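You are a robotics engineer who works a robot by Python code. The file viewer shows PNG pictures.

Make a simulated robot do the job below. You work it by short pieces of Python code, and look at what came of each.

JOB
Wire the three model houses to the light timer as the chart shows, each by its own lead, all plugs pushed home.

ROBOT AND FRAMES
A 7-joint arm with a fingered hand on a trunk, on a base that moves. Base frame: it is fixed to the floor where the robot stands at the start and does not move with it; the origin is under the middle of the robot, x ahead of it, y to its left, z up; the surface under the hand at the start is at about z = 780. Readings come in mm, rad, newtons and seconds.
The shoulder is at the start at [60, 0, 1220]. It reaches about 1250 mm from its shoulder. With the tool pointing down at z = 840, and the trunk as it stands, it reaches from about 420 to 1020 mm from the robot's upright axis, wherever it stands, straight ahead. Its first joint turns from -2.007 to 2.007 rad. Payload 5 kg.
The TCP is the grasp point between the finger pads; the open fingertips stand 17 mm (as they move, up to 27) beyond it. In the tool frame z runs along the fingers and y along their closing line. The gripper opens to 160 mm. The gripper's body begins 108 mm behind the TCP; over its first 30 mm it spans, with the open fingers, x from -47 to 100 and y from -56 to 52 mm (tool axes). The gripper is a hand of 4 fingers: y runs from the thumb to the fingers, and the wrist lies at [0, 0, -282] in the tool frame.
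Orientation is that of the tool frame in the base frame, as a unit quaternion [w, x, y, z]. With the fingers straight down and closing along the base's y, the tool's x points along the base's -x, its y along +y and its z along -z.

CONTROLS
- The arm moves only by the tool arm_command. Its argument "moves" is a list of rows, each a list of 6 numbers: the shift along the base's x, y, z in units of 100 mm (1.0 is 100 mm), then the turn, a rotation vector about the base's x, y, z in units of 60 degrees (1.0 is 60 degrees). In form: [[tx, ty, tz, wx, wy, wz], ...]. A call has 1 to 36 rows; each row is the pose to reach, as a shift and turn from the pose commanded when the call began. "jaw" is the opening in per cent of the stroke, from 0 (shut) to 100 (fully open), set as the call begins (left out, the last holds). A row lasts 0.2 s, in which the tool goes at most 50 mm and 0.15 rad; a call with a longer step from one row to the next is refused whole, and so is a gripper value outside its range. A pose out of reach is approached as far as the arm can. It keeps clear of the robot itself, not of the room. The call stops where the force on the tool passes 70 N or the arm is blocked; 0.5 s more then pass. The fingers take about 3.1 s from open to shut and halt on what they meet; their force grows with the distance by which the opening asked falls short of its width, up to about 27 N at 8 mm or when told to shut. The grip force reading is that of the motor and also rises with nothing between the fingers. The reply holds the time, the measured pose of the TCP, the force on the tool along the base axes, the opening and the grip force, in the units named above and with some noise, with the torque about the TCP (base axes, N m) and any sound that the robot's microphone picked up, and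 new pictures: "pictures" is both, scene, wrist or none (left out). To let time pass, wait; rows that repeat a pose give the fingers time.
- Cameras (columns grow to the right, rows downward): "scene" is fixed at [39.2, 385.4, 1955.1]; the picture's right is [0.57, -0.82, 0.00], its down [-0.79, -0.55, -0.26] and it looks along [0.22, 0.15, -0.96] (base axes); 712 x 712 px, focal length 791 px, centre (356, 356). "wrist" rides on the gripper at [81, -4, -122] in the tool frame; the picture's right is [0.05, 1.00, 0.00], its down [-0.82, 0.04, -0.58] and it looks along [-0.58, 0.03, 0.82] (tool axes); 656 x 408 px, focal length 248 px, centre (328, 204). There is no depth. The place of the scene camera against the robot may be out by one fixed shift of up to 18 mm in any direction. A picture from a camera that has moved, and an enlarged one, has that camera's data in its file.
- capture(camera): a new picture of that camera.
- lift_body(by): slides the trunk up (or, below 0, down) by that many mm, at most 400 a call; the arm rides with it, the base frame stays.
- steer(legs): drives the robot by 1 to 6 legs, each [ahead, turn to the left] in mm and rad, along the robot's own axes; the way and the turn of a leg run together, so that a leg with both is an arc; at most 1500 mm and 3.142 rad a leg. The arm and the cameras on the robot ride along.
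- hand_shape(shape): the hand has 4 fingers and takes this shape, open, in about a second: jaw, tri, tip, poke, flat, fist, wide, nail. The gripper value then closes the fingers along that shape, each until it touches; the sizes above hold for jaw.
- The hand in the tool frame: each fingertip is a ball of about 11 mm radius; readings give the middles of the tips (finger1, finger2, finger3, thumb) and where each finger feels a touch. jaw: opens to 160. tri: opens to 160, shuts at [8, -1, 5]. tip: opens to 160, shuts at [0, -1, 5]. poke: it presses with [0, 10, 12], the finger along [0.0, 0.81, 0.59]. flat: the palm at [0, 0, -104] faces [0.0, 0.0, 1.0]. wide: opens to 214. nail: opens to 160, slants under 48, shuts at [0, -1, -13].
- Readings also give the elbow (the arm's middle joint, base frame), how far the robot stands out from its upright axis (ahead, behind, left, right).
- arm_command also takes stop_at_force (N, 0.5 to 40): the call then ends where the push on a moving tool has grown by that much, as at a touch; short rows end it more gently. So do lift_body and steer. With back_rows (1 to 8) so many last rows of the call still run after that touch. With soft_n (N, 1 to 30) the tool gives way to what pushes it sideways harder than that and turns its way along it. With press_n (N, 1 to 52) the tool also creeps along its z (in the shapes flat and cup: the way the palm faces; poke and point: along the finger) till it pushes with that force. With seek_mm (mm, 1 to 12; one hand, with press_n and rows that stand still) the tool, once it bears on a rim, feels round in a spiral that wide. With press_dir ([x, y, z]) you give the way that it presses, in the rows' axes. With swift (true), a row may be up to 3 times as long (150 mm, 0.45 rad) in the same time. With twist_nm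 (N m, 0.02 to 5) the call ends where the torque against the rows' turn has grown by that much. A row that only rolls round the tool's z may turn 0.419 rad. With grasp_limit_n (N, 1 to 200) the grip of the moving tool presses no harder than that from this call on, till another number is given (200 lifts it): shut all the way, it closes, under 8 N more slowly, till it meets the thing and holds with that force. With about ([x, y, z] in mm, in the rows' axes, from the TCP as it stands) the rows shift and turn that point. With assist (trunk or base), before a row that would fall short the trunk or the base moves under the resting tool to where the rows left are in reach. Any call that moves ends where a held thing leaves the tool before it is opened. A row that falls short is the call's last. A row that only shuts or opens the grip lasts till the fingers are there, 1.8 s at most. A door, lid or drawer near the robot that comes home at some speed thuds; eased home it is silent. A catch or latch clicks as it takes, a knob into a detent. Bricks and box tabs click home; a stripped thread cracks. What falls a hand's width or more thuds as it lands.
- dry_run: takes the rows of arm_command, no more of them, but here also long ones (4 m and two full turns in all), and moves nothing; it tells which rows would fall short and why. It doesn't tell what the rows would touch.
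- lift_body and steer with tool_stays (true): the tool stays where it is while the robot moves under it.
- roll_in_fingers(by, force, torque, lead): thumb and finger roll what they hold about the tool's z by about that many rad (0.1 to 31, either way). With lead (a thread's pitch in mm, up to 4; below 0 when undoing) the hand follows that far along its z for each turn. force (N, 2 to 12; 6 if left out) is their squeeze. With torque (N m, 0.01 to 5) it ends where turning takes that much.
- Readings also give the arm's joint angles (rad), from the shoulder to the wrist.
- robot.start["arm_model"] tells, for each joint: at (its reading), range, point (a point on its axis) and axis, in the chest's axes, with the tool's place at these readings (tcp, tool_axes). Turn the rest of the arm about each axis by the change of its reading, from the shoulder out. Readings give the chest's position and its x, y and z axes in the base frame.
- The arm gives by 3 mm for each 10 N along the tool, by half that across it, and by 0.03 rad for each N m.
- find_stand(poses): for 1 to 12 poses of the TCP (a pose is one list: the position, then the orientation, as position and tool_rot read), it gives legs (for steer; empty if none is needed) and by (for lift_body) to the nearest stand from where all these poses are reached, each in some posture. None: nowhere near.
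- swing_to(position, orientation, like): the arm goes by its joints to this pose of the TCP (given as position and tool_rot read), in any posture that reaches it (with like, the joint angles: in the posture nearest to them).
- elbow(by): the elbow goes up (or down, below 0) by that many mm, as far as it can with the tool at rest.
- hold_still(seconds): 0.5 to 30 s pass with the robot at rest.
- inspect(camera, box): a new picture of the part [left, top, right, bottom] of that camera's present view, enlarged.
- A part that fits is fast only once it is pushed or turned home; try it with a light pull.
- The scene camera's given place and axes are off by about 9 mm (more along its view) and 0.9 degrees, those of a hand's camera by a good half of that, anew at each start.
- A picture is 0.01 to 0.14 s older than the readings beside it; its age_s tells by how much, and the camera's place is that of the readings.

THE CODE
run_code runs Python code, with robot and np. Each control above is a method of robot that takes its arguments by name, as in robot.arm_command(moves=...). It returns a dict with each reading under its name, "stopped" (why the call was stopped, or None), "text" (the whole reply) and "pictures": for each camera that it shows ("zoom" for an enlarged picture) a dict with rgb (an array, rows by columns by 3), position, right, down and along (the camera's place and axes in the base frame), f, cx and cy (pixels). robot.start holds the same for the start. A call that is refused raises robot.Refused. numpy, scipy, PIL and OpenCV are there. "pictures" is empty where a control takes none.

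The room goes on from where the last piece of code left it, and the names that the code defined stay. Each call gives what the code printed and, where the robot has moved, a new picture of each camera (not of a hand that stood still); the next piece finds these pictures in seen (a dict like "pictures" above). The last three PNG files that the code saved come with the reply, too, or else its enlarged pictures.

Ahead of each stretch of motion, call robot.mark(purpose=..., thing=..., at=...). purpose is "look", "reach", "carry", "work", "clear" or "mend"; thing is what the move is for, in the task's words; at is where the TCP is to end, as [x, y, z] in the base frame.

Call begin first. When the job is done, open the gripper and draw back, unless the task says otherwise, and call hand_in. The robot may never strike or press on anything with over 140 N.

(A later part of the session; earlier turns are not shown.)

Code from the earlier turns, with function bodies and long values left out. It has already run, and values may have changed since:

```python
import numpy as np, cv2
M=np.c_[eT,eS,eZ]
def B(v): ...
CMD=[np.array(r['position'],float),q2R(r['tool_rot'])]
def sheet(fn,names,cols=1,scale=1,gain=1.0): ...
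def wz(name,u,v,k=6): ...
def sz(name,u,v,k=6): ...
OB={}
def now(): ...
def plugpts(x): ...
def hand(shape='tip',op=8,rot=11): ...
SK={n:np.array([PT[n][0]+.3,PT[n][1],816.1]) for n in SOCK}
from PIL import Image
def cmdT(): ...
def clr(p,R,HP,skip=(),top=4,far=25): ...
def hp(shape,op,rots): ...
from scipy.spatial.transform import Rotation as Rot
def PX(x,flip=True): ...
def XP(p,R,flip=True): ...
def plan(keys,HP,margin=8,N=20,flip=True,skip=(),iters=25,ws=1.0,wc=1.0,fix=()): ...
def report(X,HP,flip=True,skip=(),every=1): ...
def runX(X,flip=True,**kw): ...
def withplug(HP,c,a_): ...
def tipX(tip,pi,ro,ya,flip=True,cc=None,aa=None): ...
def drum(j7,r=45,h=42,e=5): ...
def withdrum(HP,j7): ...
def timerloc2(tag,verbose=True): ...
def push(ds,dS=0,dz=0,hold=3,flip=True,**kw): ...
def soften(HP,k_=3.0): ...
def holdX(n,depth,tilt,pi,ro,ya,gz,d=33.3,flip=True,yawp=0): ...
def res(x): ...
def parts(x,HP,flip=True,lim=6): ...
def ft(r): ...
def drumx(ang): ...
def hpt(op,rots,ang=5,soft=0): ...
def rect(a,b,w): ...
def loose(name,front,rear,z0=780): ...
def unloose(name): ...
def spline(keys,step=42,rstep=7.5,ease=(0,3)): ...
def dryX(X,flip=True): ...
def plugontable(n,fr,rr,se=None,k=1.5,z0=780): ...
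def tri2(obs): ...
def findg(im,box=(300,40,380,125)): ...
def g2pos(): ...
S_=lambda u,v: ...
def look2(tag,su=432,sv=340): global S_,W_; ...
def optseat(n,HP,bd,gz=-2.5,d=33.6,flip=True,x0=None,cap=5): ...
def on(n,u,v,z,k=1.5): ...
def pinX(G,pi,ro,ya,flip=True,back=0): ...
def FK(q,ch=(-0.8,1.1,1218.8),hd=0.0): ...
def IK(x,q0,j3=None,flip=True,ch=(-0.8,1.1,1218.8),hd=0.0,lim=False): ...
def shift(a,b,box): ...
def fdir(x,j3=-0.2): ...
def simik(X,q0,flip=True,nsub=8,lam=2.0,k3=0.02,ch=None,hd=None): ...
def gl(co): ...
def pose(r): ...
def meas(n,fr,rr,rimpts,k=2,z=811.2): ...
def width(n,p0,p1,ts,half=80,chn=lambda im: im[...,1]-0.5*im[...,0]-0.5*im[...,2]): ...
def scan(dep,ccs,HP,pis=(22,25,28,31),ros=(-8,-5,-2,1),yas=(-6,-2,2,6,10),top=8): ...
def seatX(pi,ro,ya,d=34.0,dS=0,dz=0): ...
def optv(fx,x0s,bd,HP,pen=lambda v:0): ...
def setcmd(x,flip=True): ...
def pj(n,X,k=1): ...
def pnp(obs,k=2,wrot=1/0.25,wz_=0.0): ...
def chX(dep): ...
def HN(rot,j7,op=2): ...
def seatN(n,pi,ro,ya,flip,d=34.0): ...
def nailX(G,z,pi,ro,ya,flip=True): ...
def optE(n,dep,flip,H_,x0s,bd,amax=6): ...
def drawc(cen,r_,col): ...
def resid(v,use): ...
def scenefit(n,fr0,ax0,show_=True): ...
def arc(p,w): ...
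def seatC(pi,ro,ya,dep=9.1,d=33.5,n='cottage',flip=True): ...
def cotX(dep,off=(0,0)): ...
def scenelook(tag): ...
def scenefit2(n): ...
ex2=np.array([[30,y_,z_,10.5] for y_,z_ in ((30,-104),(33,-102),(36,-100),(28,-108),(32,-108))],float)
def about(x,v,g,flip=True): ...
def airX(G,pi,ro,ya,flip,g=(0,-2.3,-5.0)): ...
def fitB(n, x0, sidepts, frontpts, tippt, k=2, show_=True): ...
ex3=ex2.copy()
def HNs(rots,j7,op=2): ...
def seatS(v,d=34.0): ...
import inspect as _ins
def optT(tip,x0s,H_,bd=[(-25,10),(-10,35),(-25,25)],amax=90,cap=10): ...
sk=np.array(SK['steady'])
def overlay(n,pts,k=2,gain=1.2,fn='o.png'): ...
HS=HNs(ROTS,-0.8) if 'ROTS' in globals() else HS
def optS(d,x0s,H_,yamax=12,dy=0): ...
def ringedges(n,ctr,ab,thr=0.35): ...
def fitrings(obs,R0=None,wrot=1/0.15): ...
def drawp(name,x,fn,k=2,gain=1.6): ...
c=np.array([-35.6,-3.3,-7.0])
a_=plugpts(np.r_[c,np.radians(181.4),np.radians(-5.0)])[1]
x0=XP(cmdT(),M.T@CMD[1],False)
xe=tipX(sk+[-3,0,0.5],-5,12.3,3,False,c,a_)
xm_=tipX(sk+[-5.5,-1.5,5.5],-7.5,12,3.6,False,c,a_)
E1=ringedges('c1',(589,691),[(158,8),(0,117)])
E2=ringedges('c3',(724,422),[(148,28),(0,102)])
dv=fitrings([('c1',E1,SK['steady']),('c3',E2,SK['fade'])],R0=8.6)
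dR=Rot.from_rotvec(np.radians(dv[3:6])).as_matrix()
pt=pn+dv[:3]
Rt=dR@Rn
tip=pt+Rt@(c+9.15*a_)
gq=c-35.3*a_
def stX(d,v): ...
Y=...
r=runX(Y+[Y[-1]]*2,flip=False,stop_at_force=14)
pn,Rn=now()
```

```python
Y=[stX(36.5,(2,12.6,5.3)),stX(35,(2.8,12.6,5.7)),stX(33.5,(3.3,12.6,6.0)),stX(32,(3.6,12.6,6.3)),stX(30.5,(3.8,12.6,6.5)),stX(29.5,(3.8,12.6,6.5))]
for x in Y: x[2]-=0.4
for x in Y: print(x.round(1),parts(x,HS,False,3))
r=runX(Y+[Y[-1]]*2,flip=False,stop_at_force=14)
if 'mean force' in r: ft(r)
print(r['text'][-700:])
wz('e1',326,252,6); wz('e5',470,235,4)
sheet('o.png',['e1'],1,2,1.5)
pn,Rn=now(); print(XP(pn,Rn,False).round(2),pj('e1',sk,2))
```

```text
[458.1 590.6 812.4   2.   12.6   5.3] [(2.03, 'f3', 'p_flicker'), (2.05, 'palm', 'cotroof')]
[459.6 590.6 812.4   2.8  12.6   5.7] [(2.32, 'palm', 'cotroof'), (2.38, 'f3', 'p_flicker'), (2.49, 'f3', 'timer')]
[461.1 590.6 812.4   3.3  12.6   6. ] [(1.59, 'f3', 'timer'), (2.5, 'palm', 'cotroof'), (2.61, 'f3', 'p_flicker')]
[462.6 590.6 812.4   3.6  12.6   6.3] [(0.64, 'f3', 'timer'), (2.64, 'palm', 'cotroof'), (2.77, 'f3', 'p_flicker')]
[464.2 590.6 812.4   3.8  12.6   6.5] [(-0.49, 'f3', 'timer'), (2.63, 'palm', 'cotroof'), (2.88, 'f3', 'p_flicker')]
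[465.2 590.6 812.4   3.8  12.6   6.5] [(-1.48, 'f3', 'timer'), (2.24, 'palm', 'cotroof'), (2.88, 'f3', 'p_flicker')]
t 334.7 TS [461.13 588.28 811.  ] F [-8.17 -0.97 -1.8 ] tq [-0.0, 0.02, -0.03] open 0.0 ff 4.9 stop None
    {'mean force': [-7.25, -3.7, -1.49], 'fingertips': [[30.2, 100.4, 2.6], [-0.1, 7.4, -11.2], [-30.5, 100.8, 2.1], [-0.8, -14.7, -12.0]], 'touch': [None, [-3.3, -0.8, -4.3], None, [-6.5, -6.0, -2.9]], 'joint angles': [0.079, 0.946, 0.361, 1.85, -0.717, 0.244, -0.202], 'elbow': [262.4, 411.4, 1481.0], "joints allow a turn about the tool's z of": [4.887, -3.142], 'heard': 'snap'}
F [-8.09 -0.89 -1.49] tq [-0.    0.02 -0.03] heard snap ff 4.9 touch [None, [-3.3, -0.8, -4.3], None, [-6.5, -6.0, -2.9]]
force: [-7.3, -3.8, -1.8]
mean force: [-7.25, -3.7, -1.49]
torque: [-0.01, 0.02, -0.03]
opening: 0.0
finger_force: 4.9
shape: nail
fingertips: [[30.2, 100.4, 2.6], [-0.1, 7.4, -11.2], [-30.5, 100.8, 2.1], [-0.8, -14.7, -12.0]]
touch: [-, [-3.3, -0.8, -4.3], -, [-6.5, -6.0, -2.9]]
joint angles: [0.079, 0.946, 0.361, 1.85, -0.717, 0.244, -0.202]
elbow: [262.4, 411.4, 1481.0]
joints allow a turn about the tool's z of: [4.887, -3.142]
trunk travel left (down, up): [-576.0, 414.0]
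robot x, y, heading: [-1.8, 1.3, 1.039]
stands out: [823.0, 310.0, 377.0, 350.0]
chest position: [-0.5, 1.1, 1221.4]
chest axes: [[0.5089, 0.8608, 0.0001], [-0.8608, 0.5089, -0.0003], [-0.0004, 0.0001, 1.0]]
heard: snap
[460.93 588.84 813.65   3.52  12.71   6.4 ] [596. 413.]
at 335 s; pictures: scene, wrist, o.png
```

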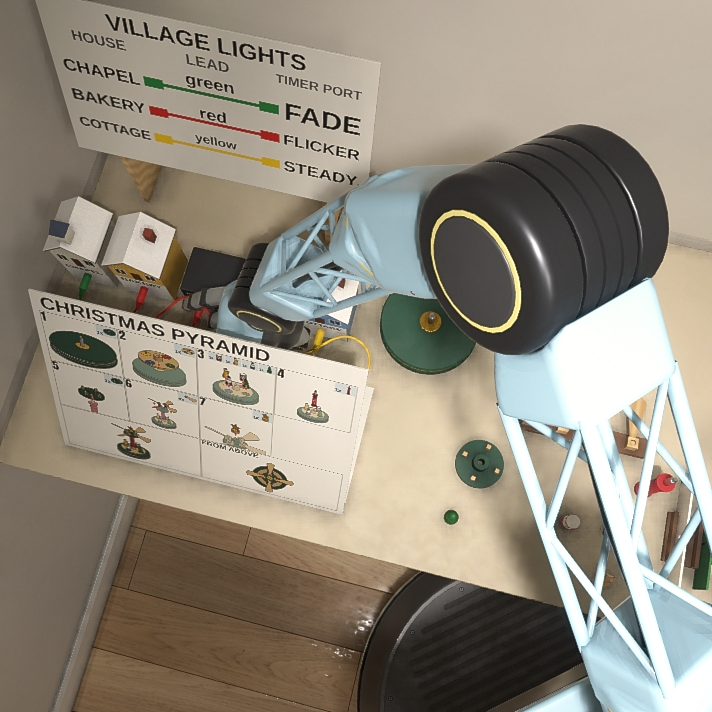

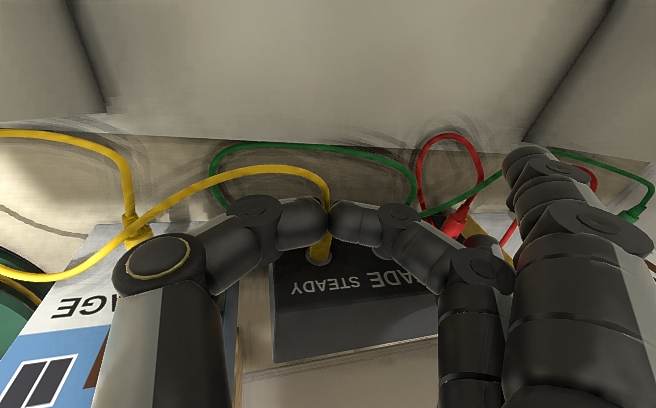

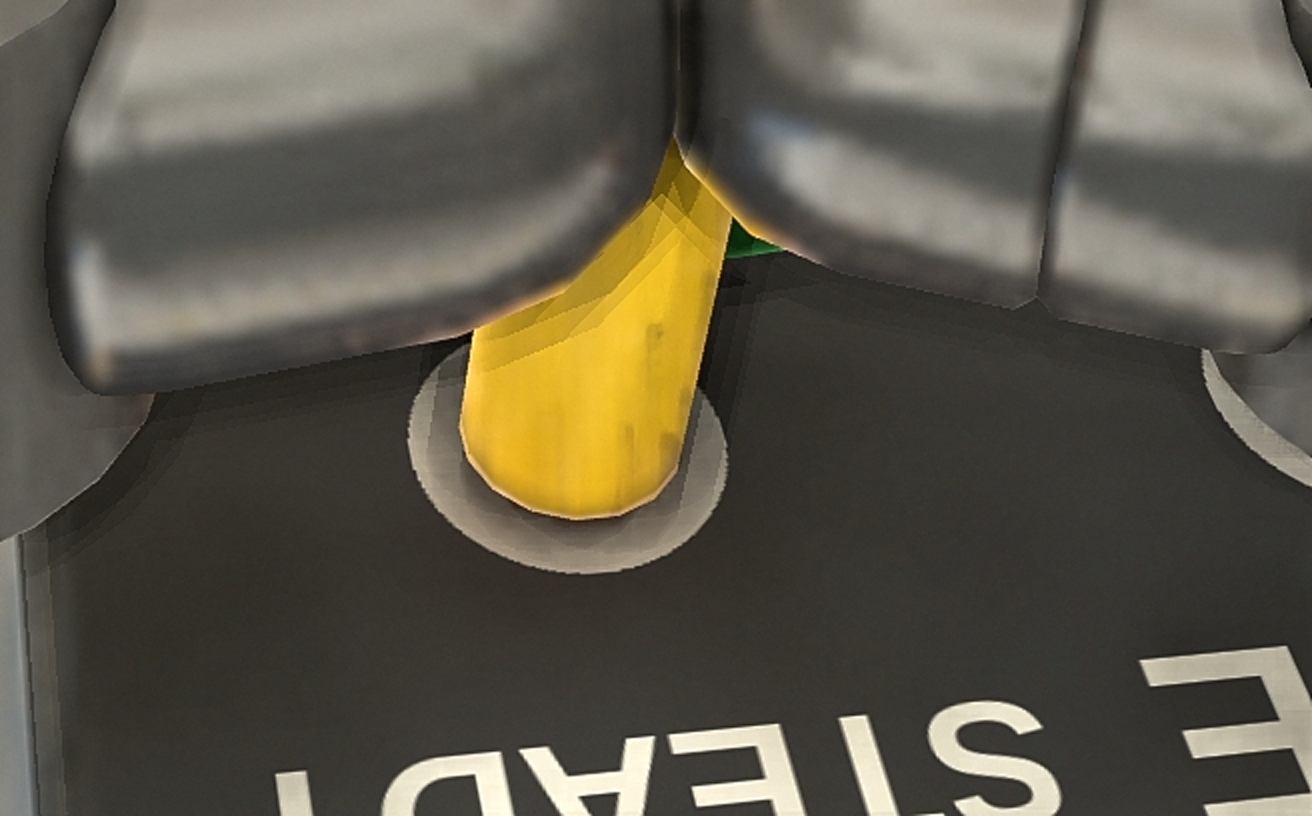

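```python
robot.mark(purpose='work',thing='light pull on the yellow plug in STEADY',at=[float(v) for v in B(stX(37.5,(3.5,12.6,6.5))[:3])])
Y=[stX(d,(3.6,12.6,6.5)) for d in (32,34.5,36.3,37.5)]
for x in Y: x[2]-=0.6
print(parts(Y[-1],HS,False,6))
r=runX(Y+[Y[-1]]*2,flip=False)
ft(r)
wz('f1',326,252,6)
sheet('o.png',['f1'],1,2,1.5)
pn,Rn=now(); print(XP(pn,Rn,False).round(2))
```

```text
[(2.66, 'f3', 'p_flicker'), (3.12, 'palm', 'cotroof')]
t 336.0 TS [460.14 588.77 811.6 ] F [ 3.82 -0.91 -0.9 ] tq [0.01, 0.05, 0.02] open 0.0 ff 5.0 stop None
    {'mean force': [3.29, 0.77, -0.91], 'fingertips': [[30.2, 100.4, 2.6], [-0.1, 7.4, -11.2], [-30.5, 100.8, 2.1], [-0.8, -14.7, -12.0]], 'touch': [None, [-2.2, 0.1, -3.8], None, [-6.1, -4.7, -1.7]], 'joint angles': [0.07, 0.941, 0.356, 1.854, -0.716, 0.239, -0.195], 'elbow': [262.1, 410.4, 1482.9], "joints allow a turn about the tool's z of": [4.887, -3.142]}
F [ 3.35 -0.45 -0.91] tq [0.01 0.05 0.02] heard None ff 5.0 touch [None, [-2.2, 0.1, -3.8], None, [-6.1, -4.7, -1.7]]
[460.57 589.23 813.92   3.68  12.78   6.33]
at 336 s; pictures: scene, wrist, o.png
```

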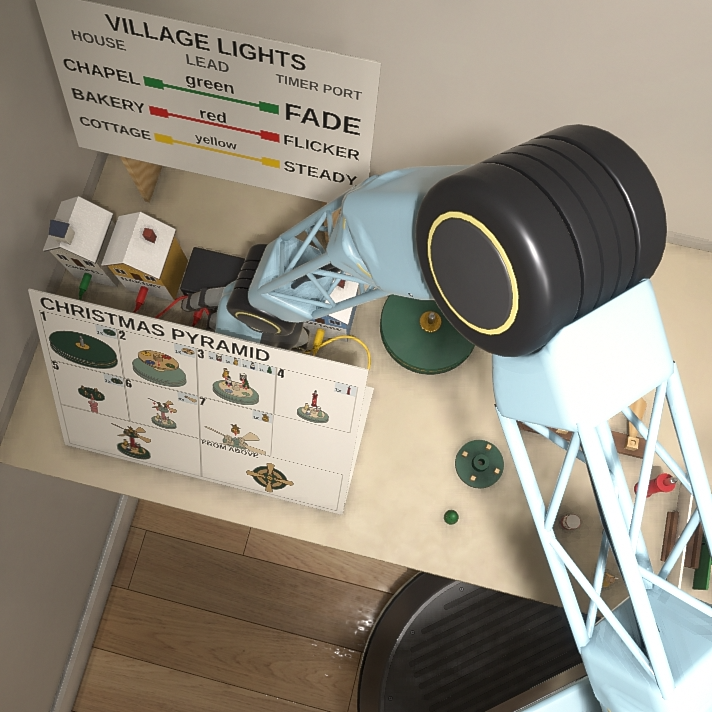

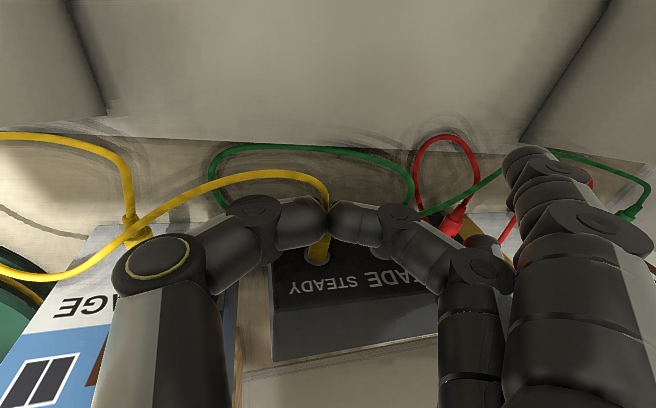

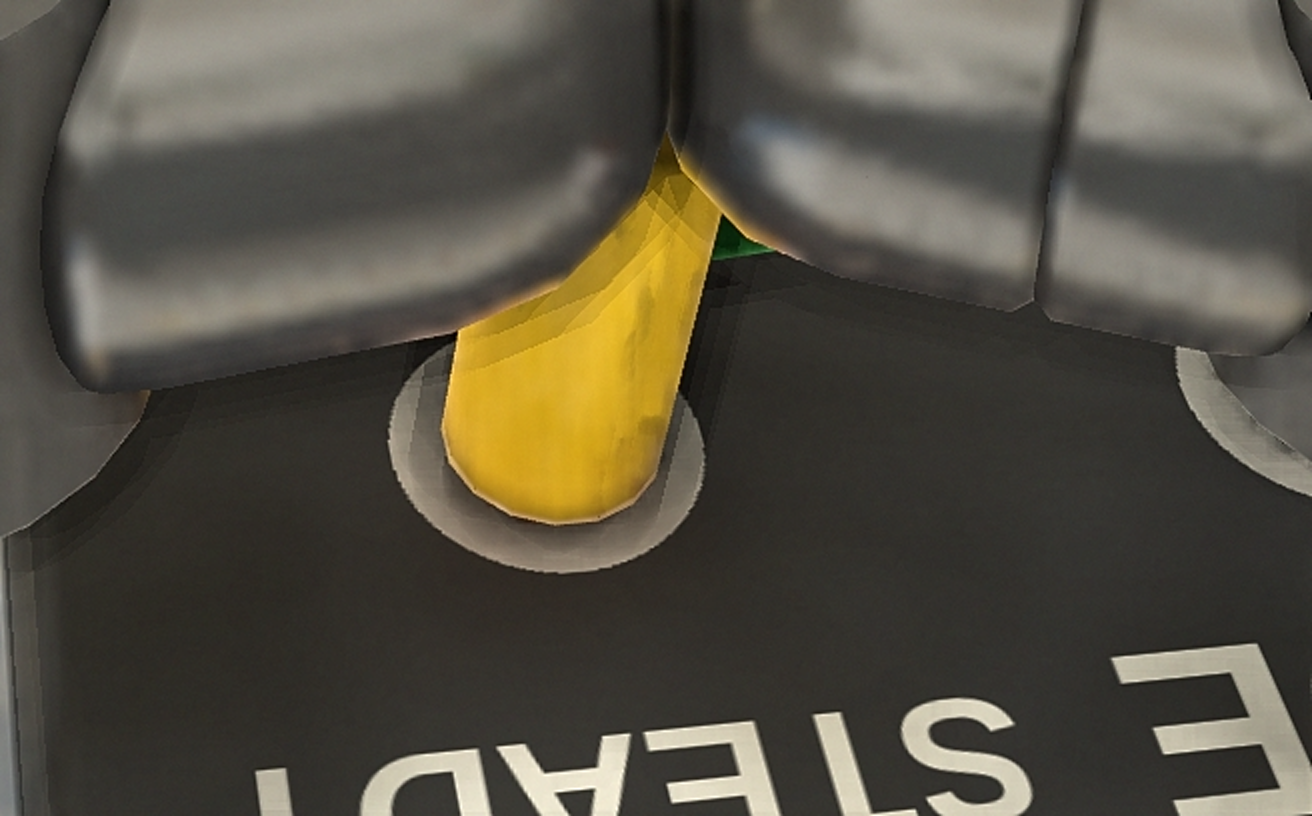

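```python
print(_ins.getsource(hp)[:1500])
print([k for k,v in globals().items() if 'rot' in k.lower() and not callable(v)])
sz('g1',200,305,6); wz('g2',520,200,3)
sheet('o.png',['g1'],1,1.5,1.5); sheet('o2.png',['g2'],1,2,1.6)
print(OB['chart'],OB['chim1'],OB['chim2'])
```

```text
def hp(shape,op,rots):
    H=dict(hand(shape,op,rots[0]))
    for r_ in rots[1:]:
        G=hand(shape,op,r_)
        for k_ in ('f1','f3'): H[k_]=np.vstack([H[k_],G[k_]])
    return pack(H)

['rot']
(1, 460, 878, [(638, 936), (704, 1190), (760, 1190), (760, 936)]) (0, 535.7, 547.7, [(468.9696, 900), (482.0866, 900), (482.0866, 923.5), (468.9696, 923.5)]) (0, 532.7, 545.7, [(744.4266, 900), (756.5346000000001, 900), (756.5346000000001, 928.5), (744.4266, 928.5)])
at 336 s; pictures: o.png, o2.png
```

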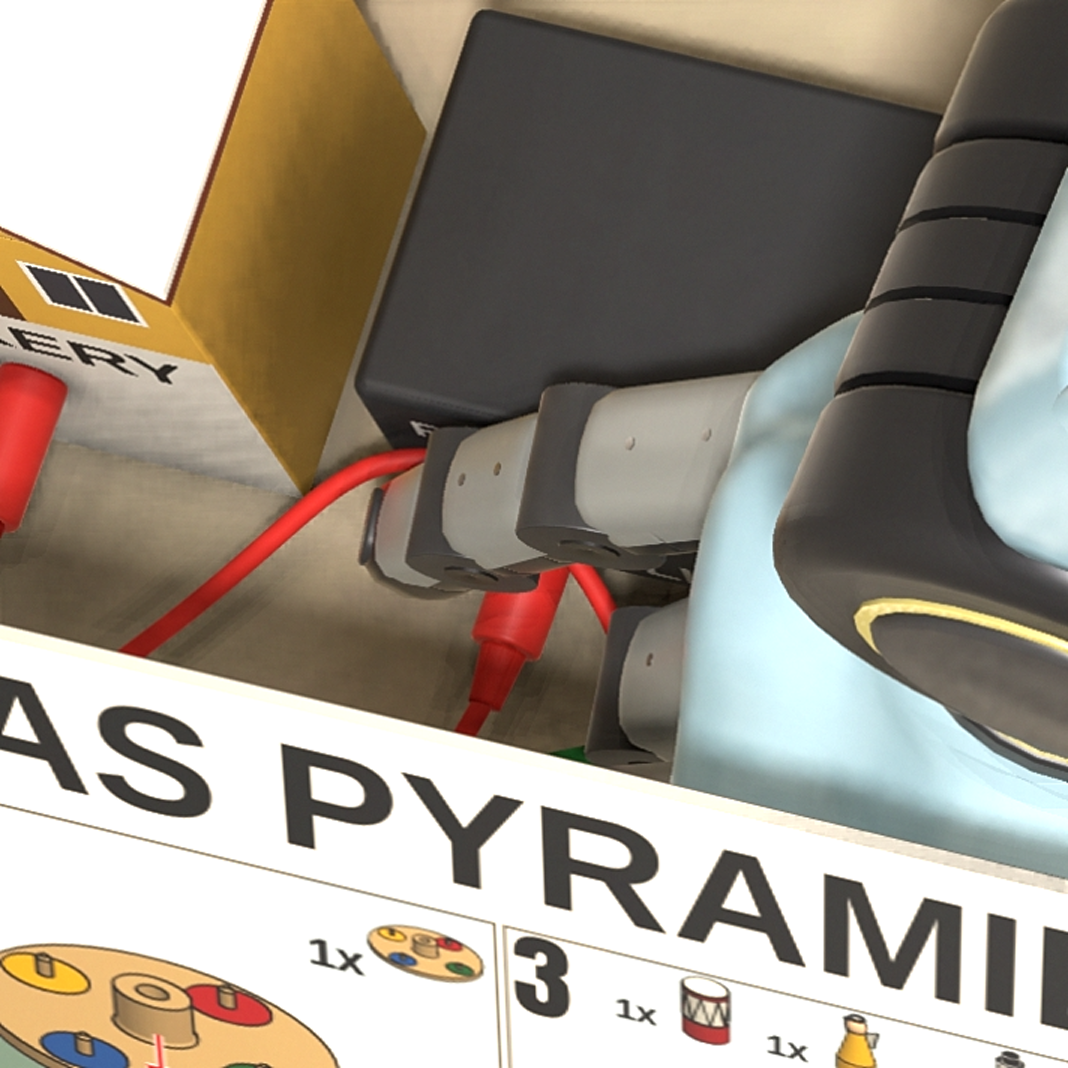

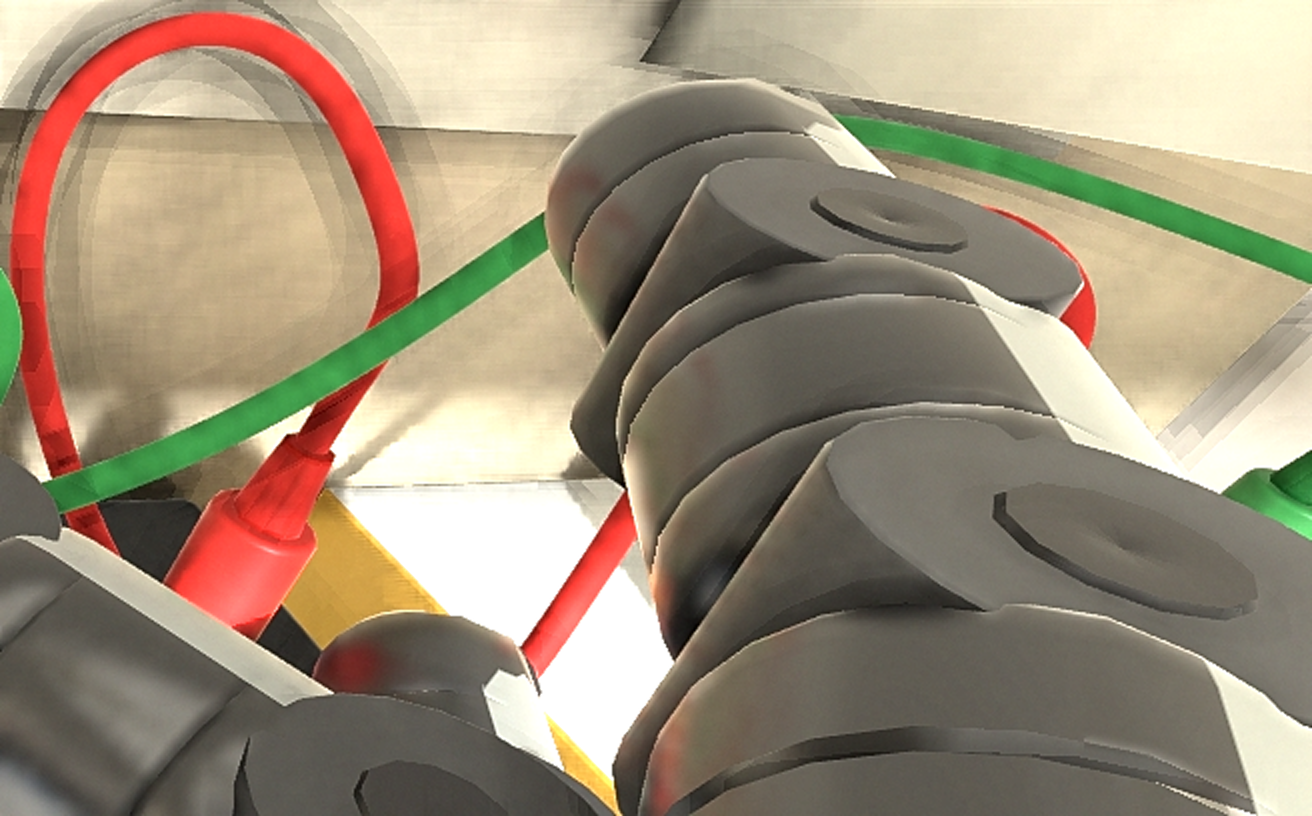

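```python
def opened(H_,half):
    A=H_[0].copy(); w_=np.clip((A[:,2]+110)/98,0,1)
    A[H_[1]=='th',1]-=half*w_[H_[1]=='th']; A[H_[1]=='f2',1]+=half*w_[H_[1]=='f2']; return A,H_[1]
HO=opened(HS,7.5)
T0_=495.2
a8=np.radians(22.5+45*np.arange(8))
OB['p_steady']=(0,T0_-26,T0_,[(587.4+6.24*np.cos(t),816.1+6.24*np.sin(t)) for t in a8])
xs=stX(34,(3.6,12.6,6.5)); xs[2]-=0.4
print(xs.round(1),parts(xs,HO,False,6))
keys=[xs,[457,591,824,0,12.3,6],[451,592,838,-8,11,5],[455,595,865,-15,9,4],[482,600,920,-15,6,3],[515,605,1000,-10,3,2]]
X=plan(keys,HO,8,20,False,skip=('p_steady',),ws=1.0,iters=40)
report(X,HO,False)
```

```text
[460.6 590.6 812.4   3.6  12.6   6.5] [(2.71, 'palm', 'cotroof'), (2.81, 'f3', 'p_flicker'), (2.92, 'f3', 'timer'), (5.75, 'th', 'p_steady')]
0 [460.6, 590.6, 812.4, 3.6, 12.6, 6.5] [(2.71, 'palm', 'cotroof'), (2.81, 'f3', 'p_flicker')] mid 4.54
1 [457.4, 592.9, 818.7, 0.4, 12.7, 6.7] [(6.44, 'f3', 'timer'), (6.74, 'th', 'p_steady')] mid 7.5
2 [455.4, 595.3, 824.8, -2.8, 12.7, 6.4] [(7.38, 'cam', 'placard'), (8.57, 'f3', 'timer')] mid 7.39
3 [454.2, 597.5, 831.0, -5.8, 12.5, 5.5] [(7.5, 'cam', 'placard'), (8.98, 'f3', 'timer')] mid 7.54
4 [453.7, 599.6, 837.5, -8.5, 12.2, 4.4] [(7.66, 'cam', 'placard'), (8.66, 'f3', 'timer')] mid 7.66
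5 [453.8, 601.5, 844.5, -10.8, 11.8, 3.0] [(7.73, 'cam', 'placard'), (7.87, 'f3', 'timer')] mid 7.63
6 [454.5, 603.2, 851.9, -12.8, 11.4, 1.6] [(7.66, 'cam', 'placard'), (7.82, 'th', 'cotroof')] mid 7.16
7 [456.1, 604.7, 859.8, -14.3, 10.9, 0.4] [(7.01, 'th', 'cotroof'), (7.47, 'cam', 'placard')] mid 7.07
8 [458.6, 605.8, 868.3, -15.5, 10.3, -0.4] [(7.28, 'cam', 'placard'), (7.86, 'th', 'cotroof')] mid 6.89
9 [461.7, 606.6, 877.5, -16.2, 9.8, -1.0] [(7.97, 'cam', 'placard'), (8.46, 'f3', 'bakroof')] mid 8.18
10 [465.2, 607.2, 887.2, -16.5, 9.2, -1.3] [(8.06, 'f3', 'bakroof'), (9.19, 'cam', 'placard')] mid 8.95
11 [469.2, 607.5, 897.4, -16.6, 8.7, -1.4] [(10.01, 'cam', 'placard'), (10.79, 'f3', 'bakroof')] mid 10.35
12 [473.5, 607.7, 907.9, -16.4, 8.1, -1.4] [(11.41, 'cam', 'placard'), (16.9, 'f3', 'bakroof')] mid 13.83
13 [478.1, 607.7, 918.8, -16.0, 7.4, -1.3] [(17.61, 'cam', 'placard'), (24.58, 'f3', 'bakroof')] mid 22.11
14 [483.0, 607.5, 930.0, -15.4, 6.8, -1.0] [(27.03, 'cam', 'placard'), (29.64, 'f3', 'chim2')] mid 29.5
15 [488.1, 607.2, 941.3, -14.7, 6.2, -0.6] [(30.18, 'f3', 'chim2'), (40.86, 'f3', 'bakroof')] mid 31.71
16 [493.3, 606.9, 952.9, -13.9, 5.6, -0.2] [(33.96, 'f3', 'chim2'), (49.34, 'f3', 'bakroof')] mid 36.91
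17 [498.6, 606.5, 964.5, -13.0, 4.9, 0.3] [(91.81, 'wrist', 'chart')] mid 25
18 [504.0, 606.0, 976.3, -12.0, 4.3, 0.9] [(25, '', '')] mid 25
19 [509.5, 605.5, 988.1, -11.0, 3.6, 1.4] [(25, '', '')] mid 25
20 [515.0, 605.0, 1000.0, -10.0, 3.0, 2.0] [(25, '', '')] mid 25
at 336 s; pictures: none, as the robot has not moved
```

```python
XE=X.copy()
robot.mark(purpose='clear',thing='yellow plug in STEADY',at=[float(v) for v in B(XE[-1][:3])])
r=runX([xs,xs,xs,xs],flip=False,jaw=9)
print(r['opening'],r['touch'],r['fingertips'])
if r['opening']>10 and all(t is None for t in r['touch']):
    Y=spline(XE[:8],step=8,rstep=3,ease=(1,1)); print(len(Y))
    r=runX(Y,flip=False,stop_at_force=5)
    print(r['touch'],r.get('heard'))
```

```text
t 337.2 TS [461.42 589.03 812.5 ] F [ 0.25 -0.2   0.  ] tq [0.03, -0.01, 0.01] open 14.5 ff 0.1 stop None
    {'mean force': [-0.01, -0.13, 0.12], 'fingertips': [[29.7, 124.8, -14.9], [0.1, 17.9, -11.8], [-30.7, 125.2, -15.0], [0.4, -19.9, -14.1]], 'joint angles': [0.073, 0.942, 0.358, 1.85, -0.716, 0.243, -0.201], 'elbow': [264.2, 414.4, 1483.3], "joints allow a turn about the tool's z of": [4.887, -3.142]}
Traceback (most recent call last):
  File "code308", line 4, in <module>
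    print(r['opening'],r['touch'],r['fingertips'])
                       ~^^^^^^^^^
KeyError: 'touch'
at 337 s; pictures: scene, wrist
```

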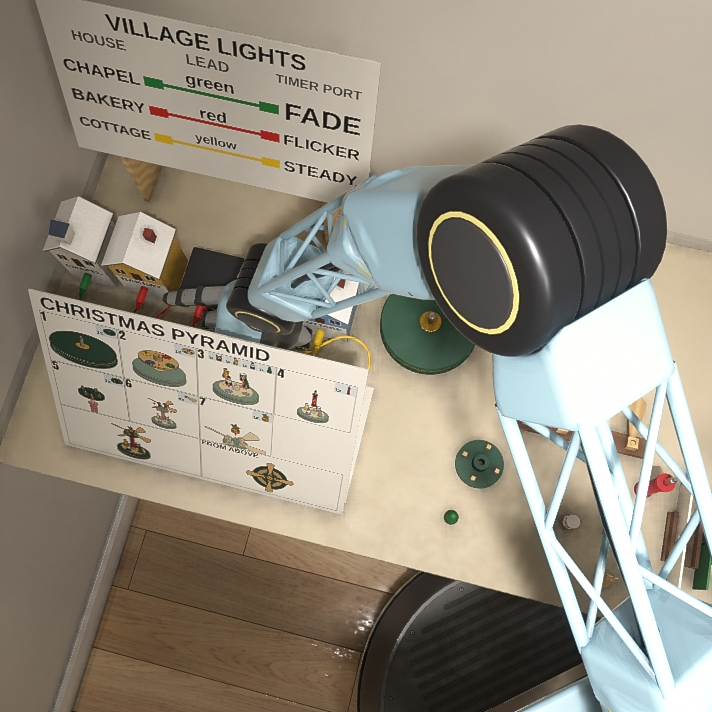

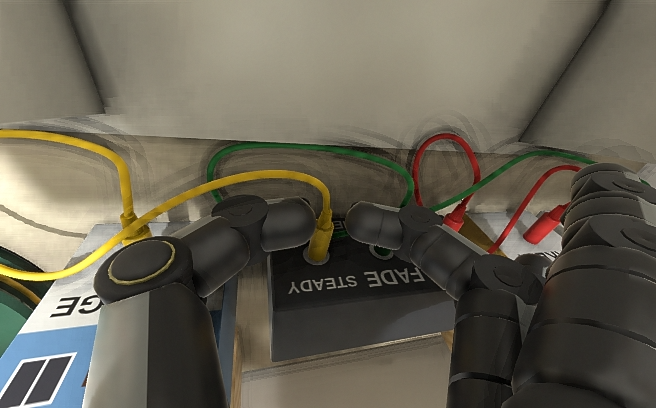

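```python
print(ex2.round(1)[:5],ex3.round(1)[:5],len(ex3))
for ro_ in (0,0.1,0.2,0.25,0.3,5,10,14):
    try:
        H=hand('nail',14.5,ro_); A=H['f3']; print(ro_,A[-1].round(1),A[np.argmax(A[:,2])].round(1))
    except Exception as e: print(e)
A=HS[0][HS[1]=='f3']; print(A[np.argsort(-A[:,2])[:4]].round(1))
```

```text
[[  30.    30.  -104.    10.5]
 [  30.    33.  -102.    10.5]
 [  30.    36.  -100.    10.5]
 [  30.    28.  -108.    10.5]
 [  30.    32.  -108.    10.5]] [[ -30.    30.  -104.    10.5]
 [ -30.    33.  -102.    10.5]
 [ -30.    36.  -100.    10.5]
 [ -30.    28.  -108.    10.5]
 [ -30.    32.  -108.    10.5]] 5
0 [ -30.   42. -105.   12.] [-30.  124.3 -14.3  10.8]
0.1 [ -30.   42. -105.   12.] [-30.  124.1 -14.2  10.8]
0.2 [ -30.   42. -105.   12.] [-30.  124.  -14.   10.8]
0.25 [ -30.   42. -105.   12.] [-30.  123.9 -13.9  10.8]
0.3 [ -30.   42. -105.   12.] [-30.  123.8 -13.9  10.8]
5 [ -30.   42. -105.   12.] [-30.  116.1  -7.5  10.8]
10 [ -30.   42. -105.   12.] [-30.  107.3  -1.4  10.8]
14 [ -30.   42. -105.   12.] [-30.   99.9   2.9  10.8]
[[-30.   99.    3.4  10.8]
 [-30.  101.8   1.9  10.8]
 [-30.   96.6  -0.4  10.8]
 [-30.   99.3  -1.9  10.8]]
at 337 s; pictures: none, as the robot has not moved
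```

```python
HO=HNs([0,-0.5],-0.3,16)
print(parts(xs,HO,False,12))
keys=[xs,[457,591,824,0,13,6],[452,592,838,-8,13,5],[455,594,865,-15,13,4],[468,592,905,-16,12,4],[488,592,945,-14,9,3],[515,595,1000,-10,4,2]]
X=plan(keys,HO,8,20,False,skip=('p_steady',),ws=1.0,iters=60)
report(X,HO,False)
```

```text
[(2.71, 'palm', 'cotroof'), (5.44, 'th', 'p_steady'), (6.41, 'f2', 's_fade'), (7.48, 'f2', 'p_steady'), (8.78, 'f2', 'p_fade'), (9.06, 'f3', 'timer'), (9.33, 'cam', 'placard'), (10.42, 'wrist', 'placard')]
0 [460.6, 590.6, 812.4, 3.6, 12.6, 6.5] [(2.71, 'palm', 'cotroof'), (5.44, 'th', 'p_steady')] mid 5.59
1 [460.7, 590.4, 820.5, 0.5, 12.2, 4.5] [(7.16, 'f3', 'timer'), (8.13, 'cam', 'placard')] mid 7.05
2 [461.1, 590.2, 828.5, -2.5, 11.8, 2.4] [(7.64, 'cam', 'placard'), (7.77, 'f3', 'timer')] mid 7.55
3 [461.6, 590.1, 836.4, -5.3, 11.3, 0.3] [(7.58, 'cam', 'placard'), (9.65, 'th', 'cotroof')] mid 7.57
4 [462.4, 590.0, 844.6, -7.9, 10.7, -1.9] [(7.67, 'cam', 'placard'), (8.35, 'f3', 'bakroof')] mid 7.68
5 [463.4, 590.1, 852.9, -10.1, 10.1, -3.8] [(7.53, 'f3', 'bakroof'), (7.77, 'cam', 'placard')] mid 7.65
6 [464.7, 590.4, 861.5, -12.1, 9.5, -5.5] [(7.67, 'th', 'cotroof'), (7.84, 'cam', 'placard')] mid 7.06
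7 [466.5, 590.8, 870.4, -13.7, 8.9, -6.7] [(7.11, 'th', 'cotroof'), (7.34, 'cam', 'placard')] mid 7.07
8 [469.0, 591.1, 879.5, -14.8, 8.4, -7.4] [(7.51, 'cam', 'placard'), (8.59, 'th', 'cotroof')] mid 8.61
9 [471.8, 591.5, 888.9, -15.6, 7.9, -7.7] [(9.67, 'cam', 'placard'), (12.42, 'th', 'cotroof')] mid 10.48
10 [474.9, 591.8, 898.5, -16.0, 7.4, -7.7] [(11.26, 'cam', 'placard'), (16.49, 'th', 'cotroof')] mid 11.9
11 [478.3, 592.2, 908.2, -16.1, 7.0, -7.4] [(12.8, 'cam', 'placard'), (21.53, 'th', 'cotroof')] mid 15.17
12 [481.9, 592.5, 918.1, -16.0, 6.6, -6.9] [(18.6, 'cam', 'placard'), (24.07, 'f3', 'chim2')] mid 22.54
13 [485.7, 592.8, 928.1, -15.6, 6.2, -6.2] [(26.84, 'f3', 'chim2'), (26.85, 'cam', 'placard')] mid 29.09
14 [489.6, 593.1, 938.2, -15.1, 5.9, -5.3] [(31.78, 'f3', 'chim2'), (35.91, 'cam', 'placard')] mid 34.81
15 [493.7, 593.5, 948.4, -14.5, 5.5, -4.3] [(91.66, 'wrist', 'chart')] mid 92.75
16 [497.8, 593.8, 958.6, -13.7, 5.2, -3.1] [(25, '', '')] mid 25
17 [502.0, 594.1, 968.9, -12.8, 4.9, -1.9] [(25, '', '')] mid 25
18 [506.3, 594.4, 979.3, -11.9, 4.6, -0.6] [(25, '', '')] mid 25
19 [510.7, 594.7, 989.6, -11.0, 4.3, 0.7] [(25, '', '')] mid 25
20 [515.0, 595.0, 1000.0, -10.0, 4.0, 2.0] [(25, '', '')] mid 25
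at 337 s; pictures: none, as the robot has not moved
```

```python
XE=X.copy()
Y=spline(XE[:13],step=14,rstep=4,ease=(2,0)); print(len(Y))
r=runX(Y,flip=False,stop_at_force=6)
print(r.get('touch'),r.get('heard'))
if r['stopped'] is None:
    Y=spline(XE[12:],step=16,rstep=4,ease=(0,3)); print(len(Y))
    r=runX(Y,flip=False,jaw=100)
    print(r.get('touch'),r.get('heard'))
```

```text
11
t 342.0 TS [481.93 591.52 917.9 ] F [0.06 0.73 0.4 ] tq [-0.02, -0.0, 0.0] open 14.6 ff 0.1 stop None
    {'fingertips': [[29.7, 124.8, -14.9], [0.1, 17.9, -11.8], [-30.7, 125.2, -15.0], [0.4, -19.9, -14.1]], 'joint angles': [0.374, 0.993, 0.735, 1.63, -0.435, 0.799, -0.353], 'elbow': [355.1, 342.9, 1462.1], "joints allow a turn about the tool's z of": [4.363, -3.142]}
None None
8
t 344.2 TS [515.59 593.42 999.  ] F [ 0.1  -0.57 -0.9 ] tq [0.01, 0.03, -0.01] open 141.2 ff 0.0 stop None
    {'fingertips': [[29.7, 124.8, -14.9], [-0.1, 85.3, 7.1], [-30.7, 125.2, -15.0], [0.5, -84.0, 4.9]], 'joint angles': [0.346, 0.902, 0.747, 1.539, -0.468, 0.984, -0.459], 'elbow': [328.2, 335.4, 1505.7], "joints allow a turn about the tool's z of": [4.363, -2.967]}
None None
at 344 s; pictures: scene, wrist
```

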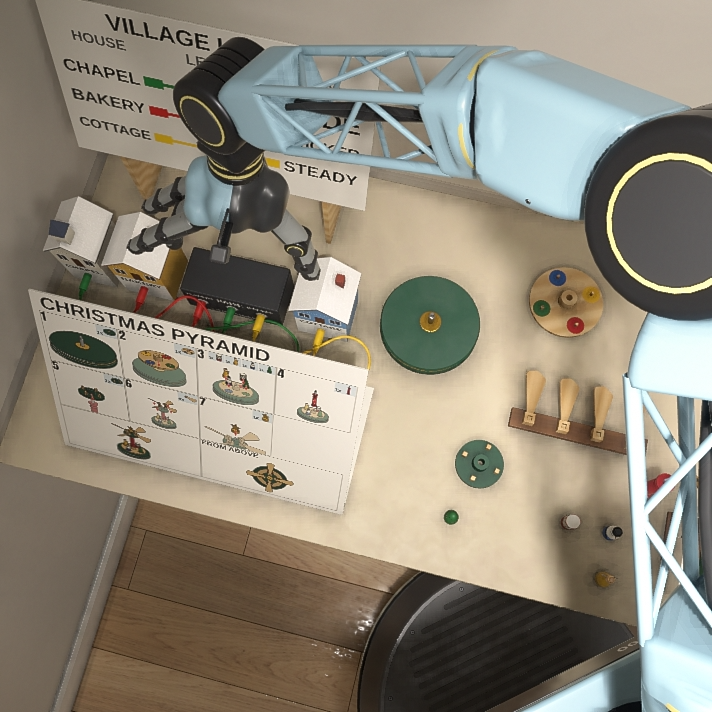

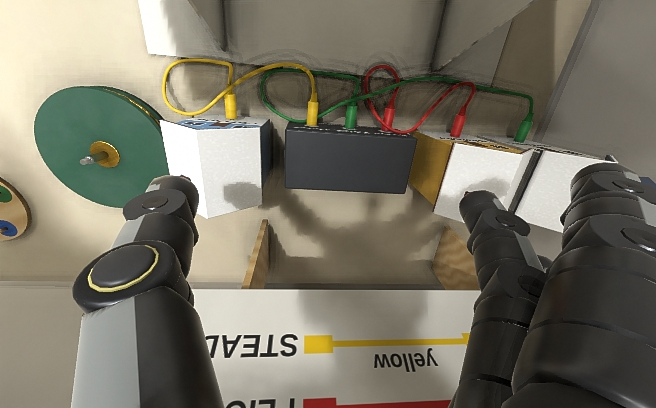

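```python
names=[]
for n in ['cottage','steady','fade','flicker','bakery','chapel']:
    wz('all',328,204,1); u,v=pj('all',np.array(SK[n])+[-10,0,0]); wz('z_'+n,u,v,6); names.append('z_'+n)
sheet('o.png',names,2,1,1.3)
sz('zs1',112,285,6); sz('zs2',225,305,6); sz('zs3',300,320,6)
sheet('o2.png',['zs1','zs2','zs3'],3,1,1.3)
s=robot.capture(camera='scene')['pictures']['scene']['rgb']; s0=robot.start['pictures']['scene']['rgb']
Image.fromarray(np.hstack([s0,s])).save('o3.png')
```

```text
at 344 s; pictures: o.png, o3.png
```

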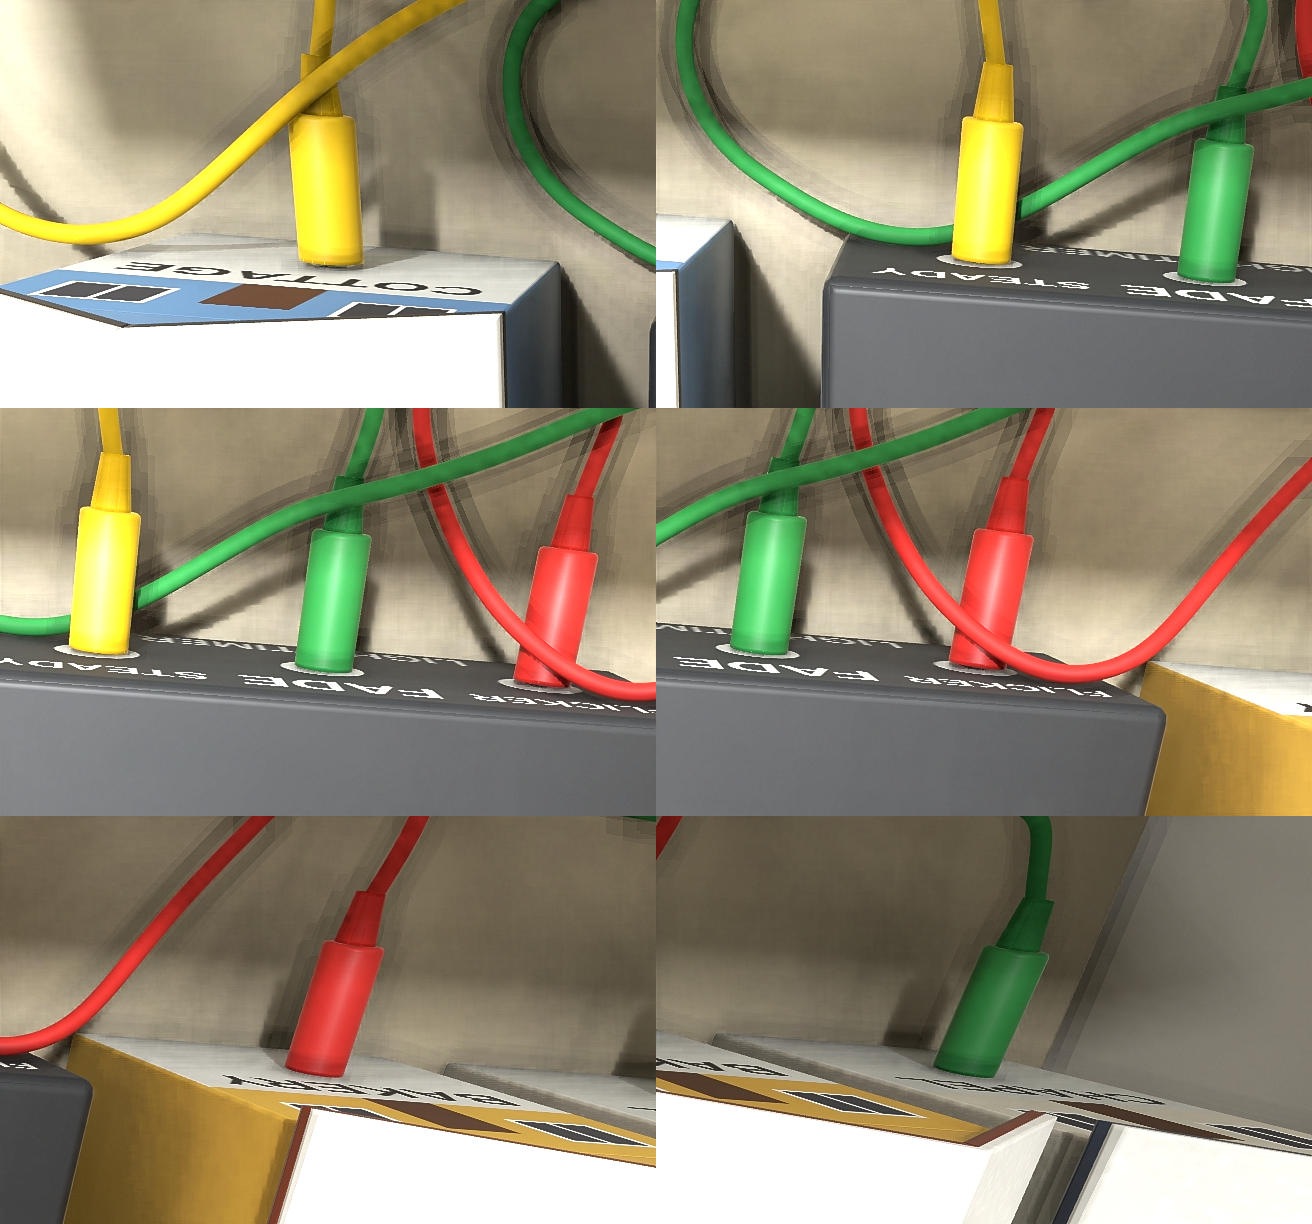

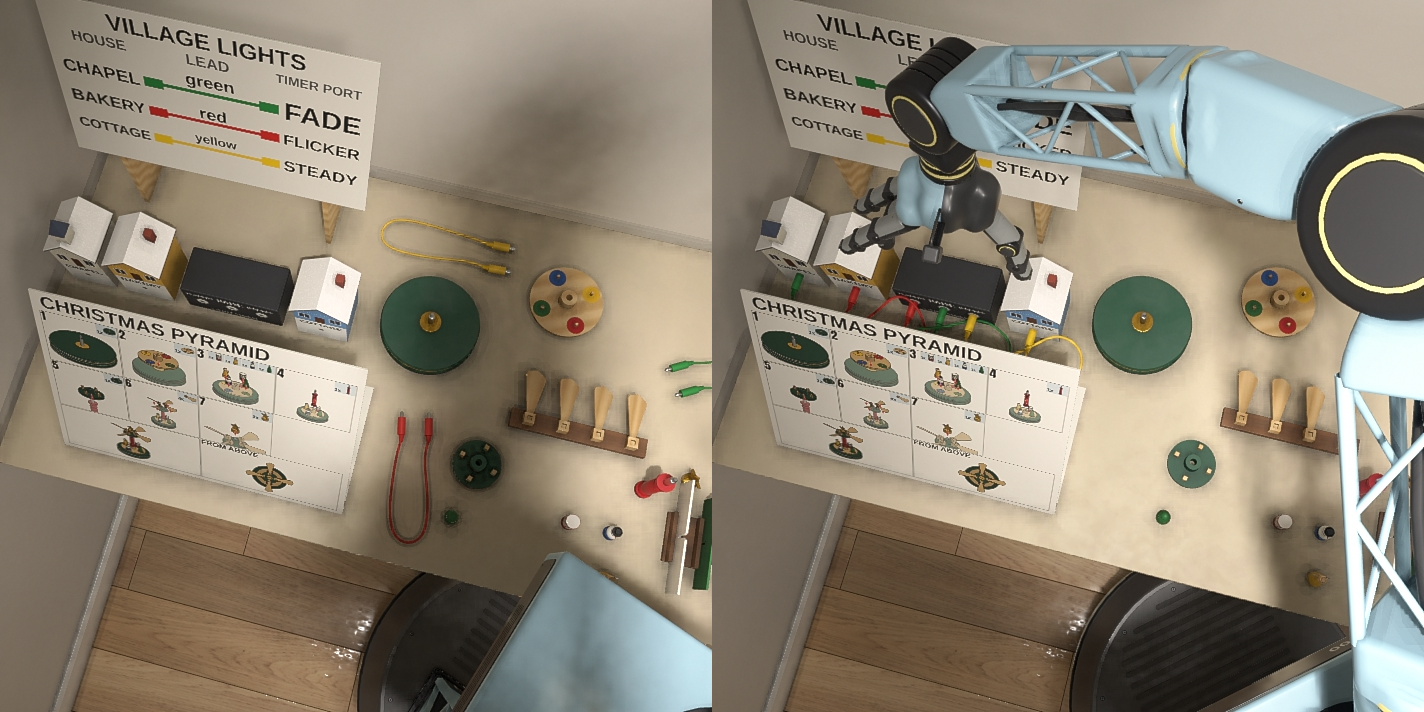

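```python
HF=opened(HO,68)
x0=XP(cmdT(),M.T@CMD[1],False); xf=np.array([520,570,1120,-10,4,2.])
Y=spline([x0,(x0+xf)/2,xf],step=30,rstep=4,ease=(1,2))
print([clr(*PX(x,False),HF,far=150,top=2) for x in Y])
d=dryX(Y,False)
if 'every row is in reach' in d['text']:
    robot.mark(purpose='clear',thing='houses and light timer',at=[float(v) for v in B(xf[:3])])
    r=runX(Y,flip=False)
```

```text
[[(76.76, 'f1', 'placard'), (82.7, 'blk', 'chart')], [(81.14, 'f1', 'placard'), (88.33, 'blk', 'chart')], [(92.47, 'f1', 'placard'), (93.96, 'blk', 'chart')], [(99.59, 'blk', 'chart'), (108.79, 'f1', 'placard')], [(103.76, 'blk', 'chart'), (121.55, 'f1', 'placard')], [(106.75, 'blk', 'chart'), (128.35, 'f1', 'placard')]]
every row is in reach
fingertips at the last pose, as now bent (base frame): [[213.0, 819.0, 1148.0], [249.0, 798.0, 1120.0], [267.0, 842.0, 1138.0], [319.0, 633.0, 1109.0]]
t 346.0 TS [ 520.24  568.45 1120.5 ] F [ 0.44  0.05 -0.2 ] tq [0.01, -0.0, 0.0] open 160.1 ff 0.1 stop None
    {'fingertips': [[29.7, 124.8, -14.9], [-0.8, 90.4, 6.2], [-30.7, 125.2, -15.0], [-0.2, -92.5, 4.8]], 'joint angles': [0.431, 0.757, 0.833, 1.525, -0.389, 1.141, -0.503], 'elbow': [311.6, 288.6, 1565.1], "joints allow a turn about the tool's z of": [4.363, -2.967]}
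at 346 s; pictures: scene, wrist
```

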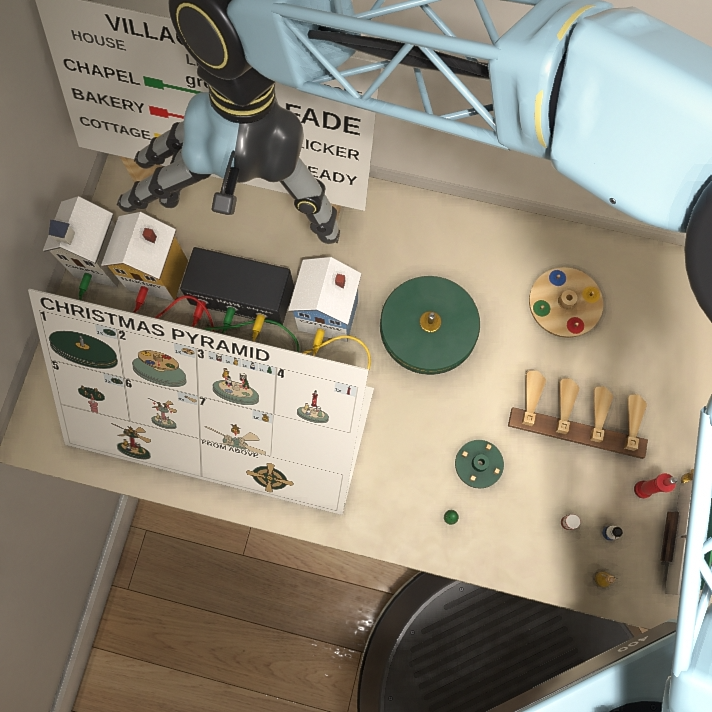

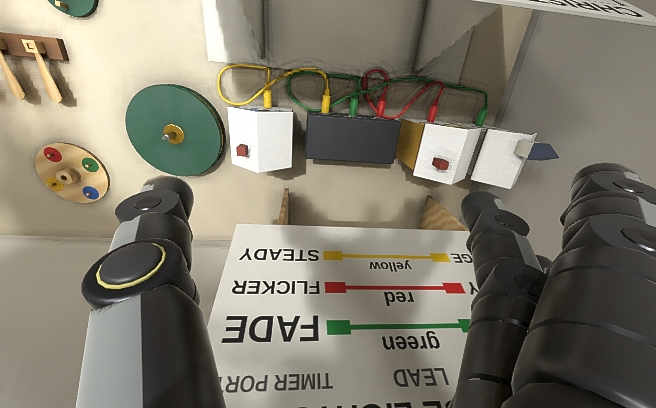

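Request:
hand_in()

```text
Handed in.
```

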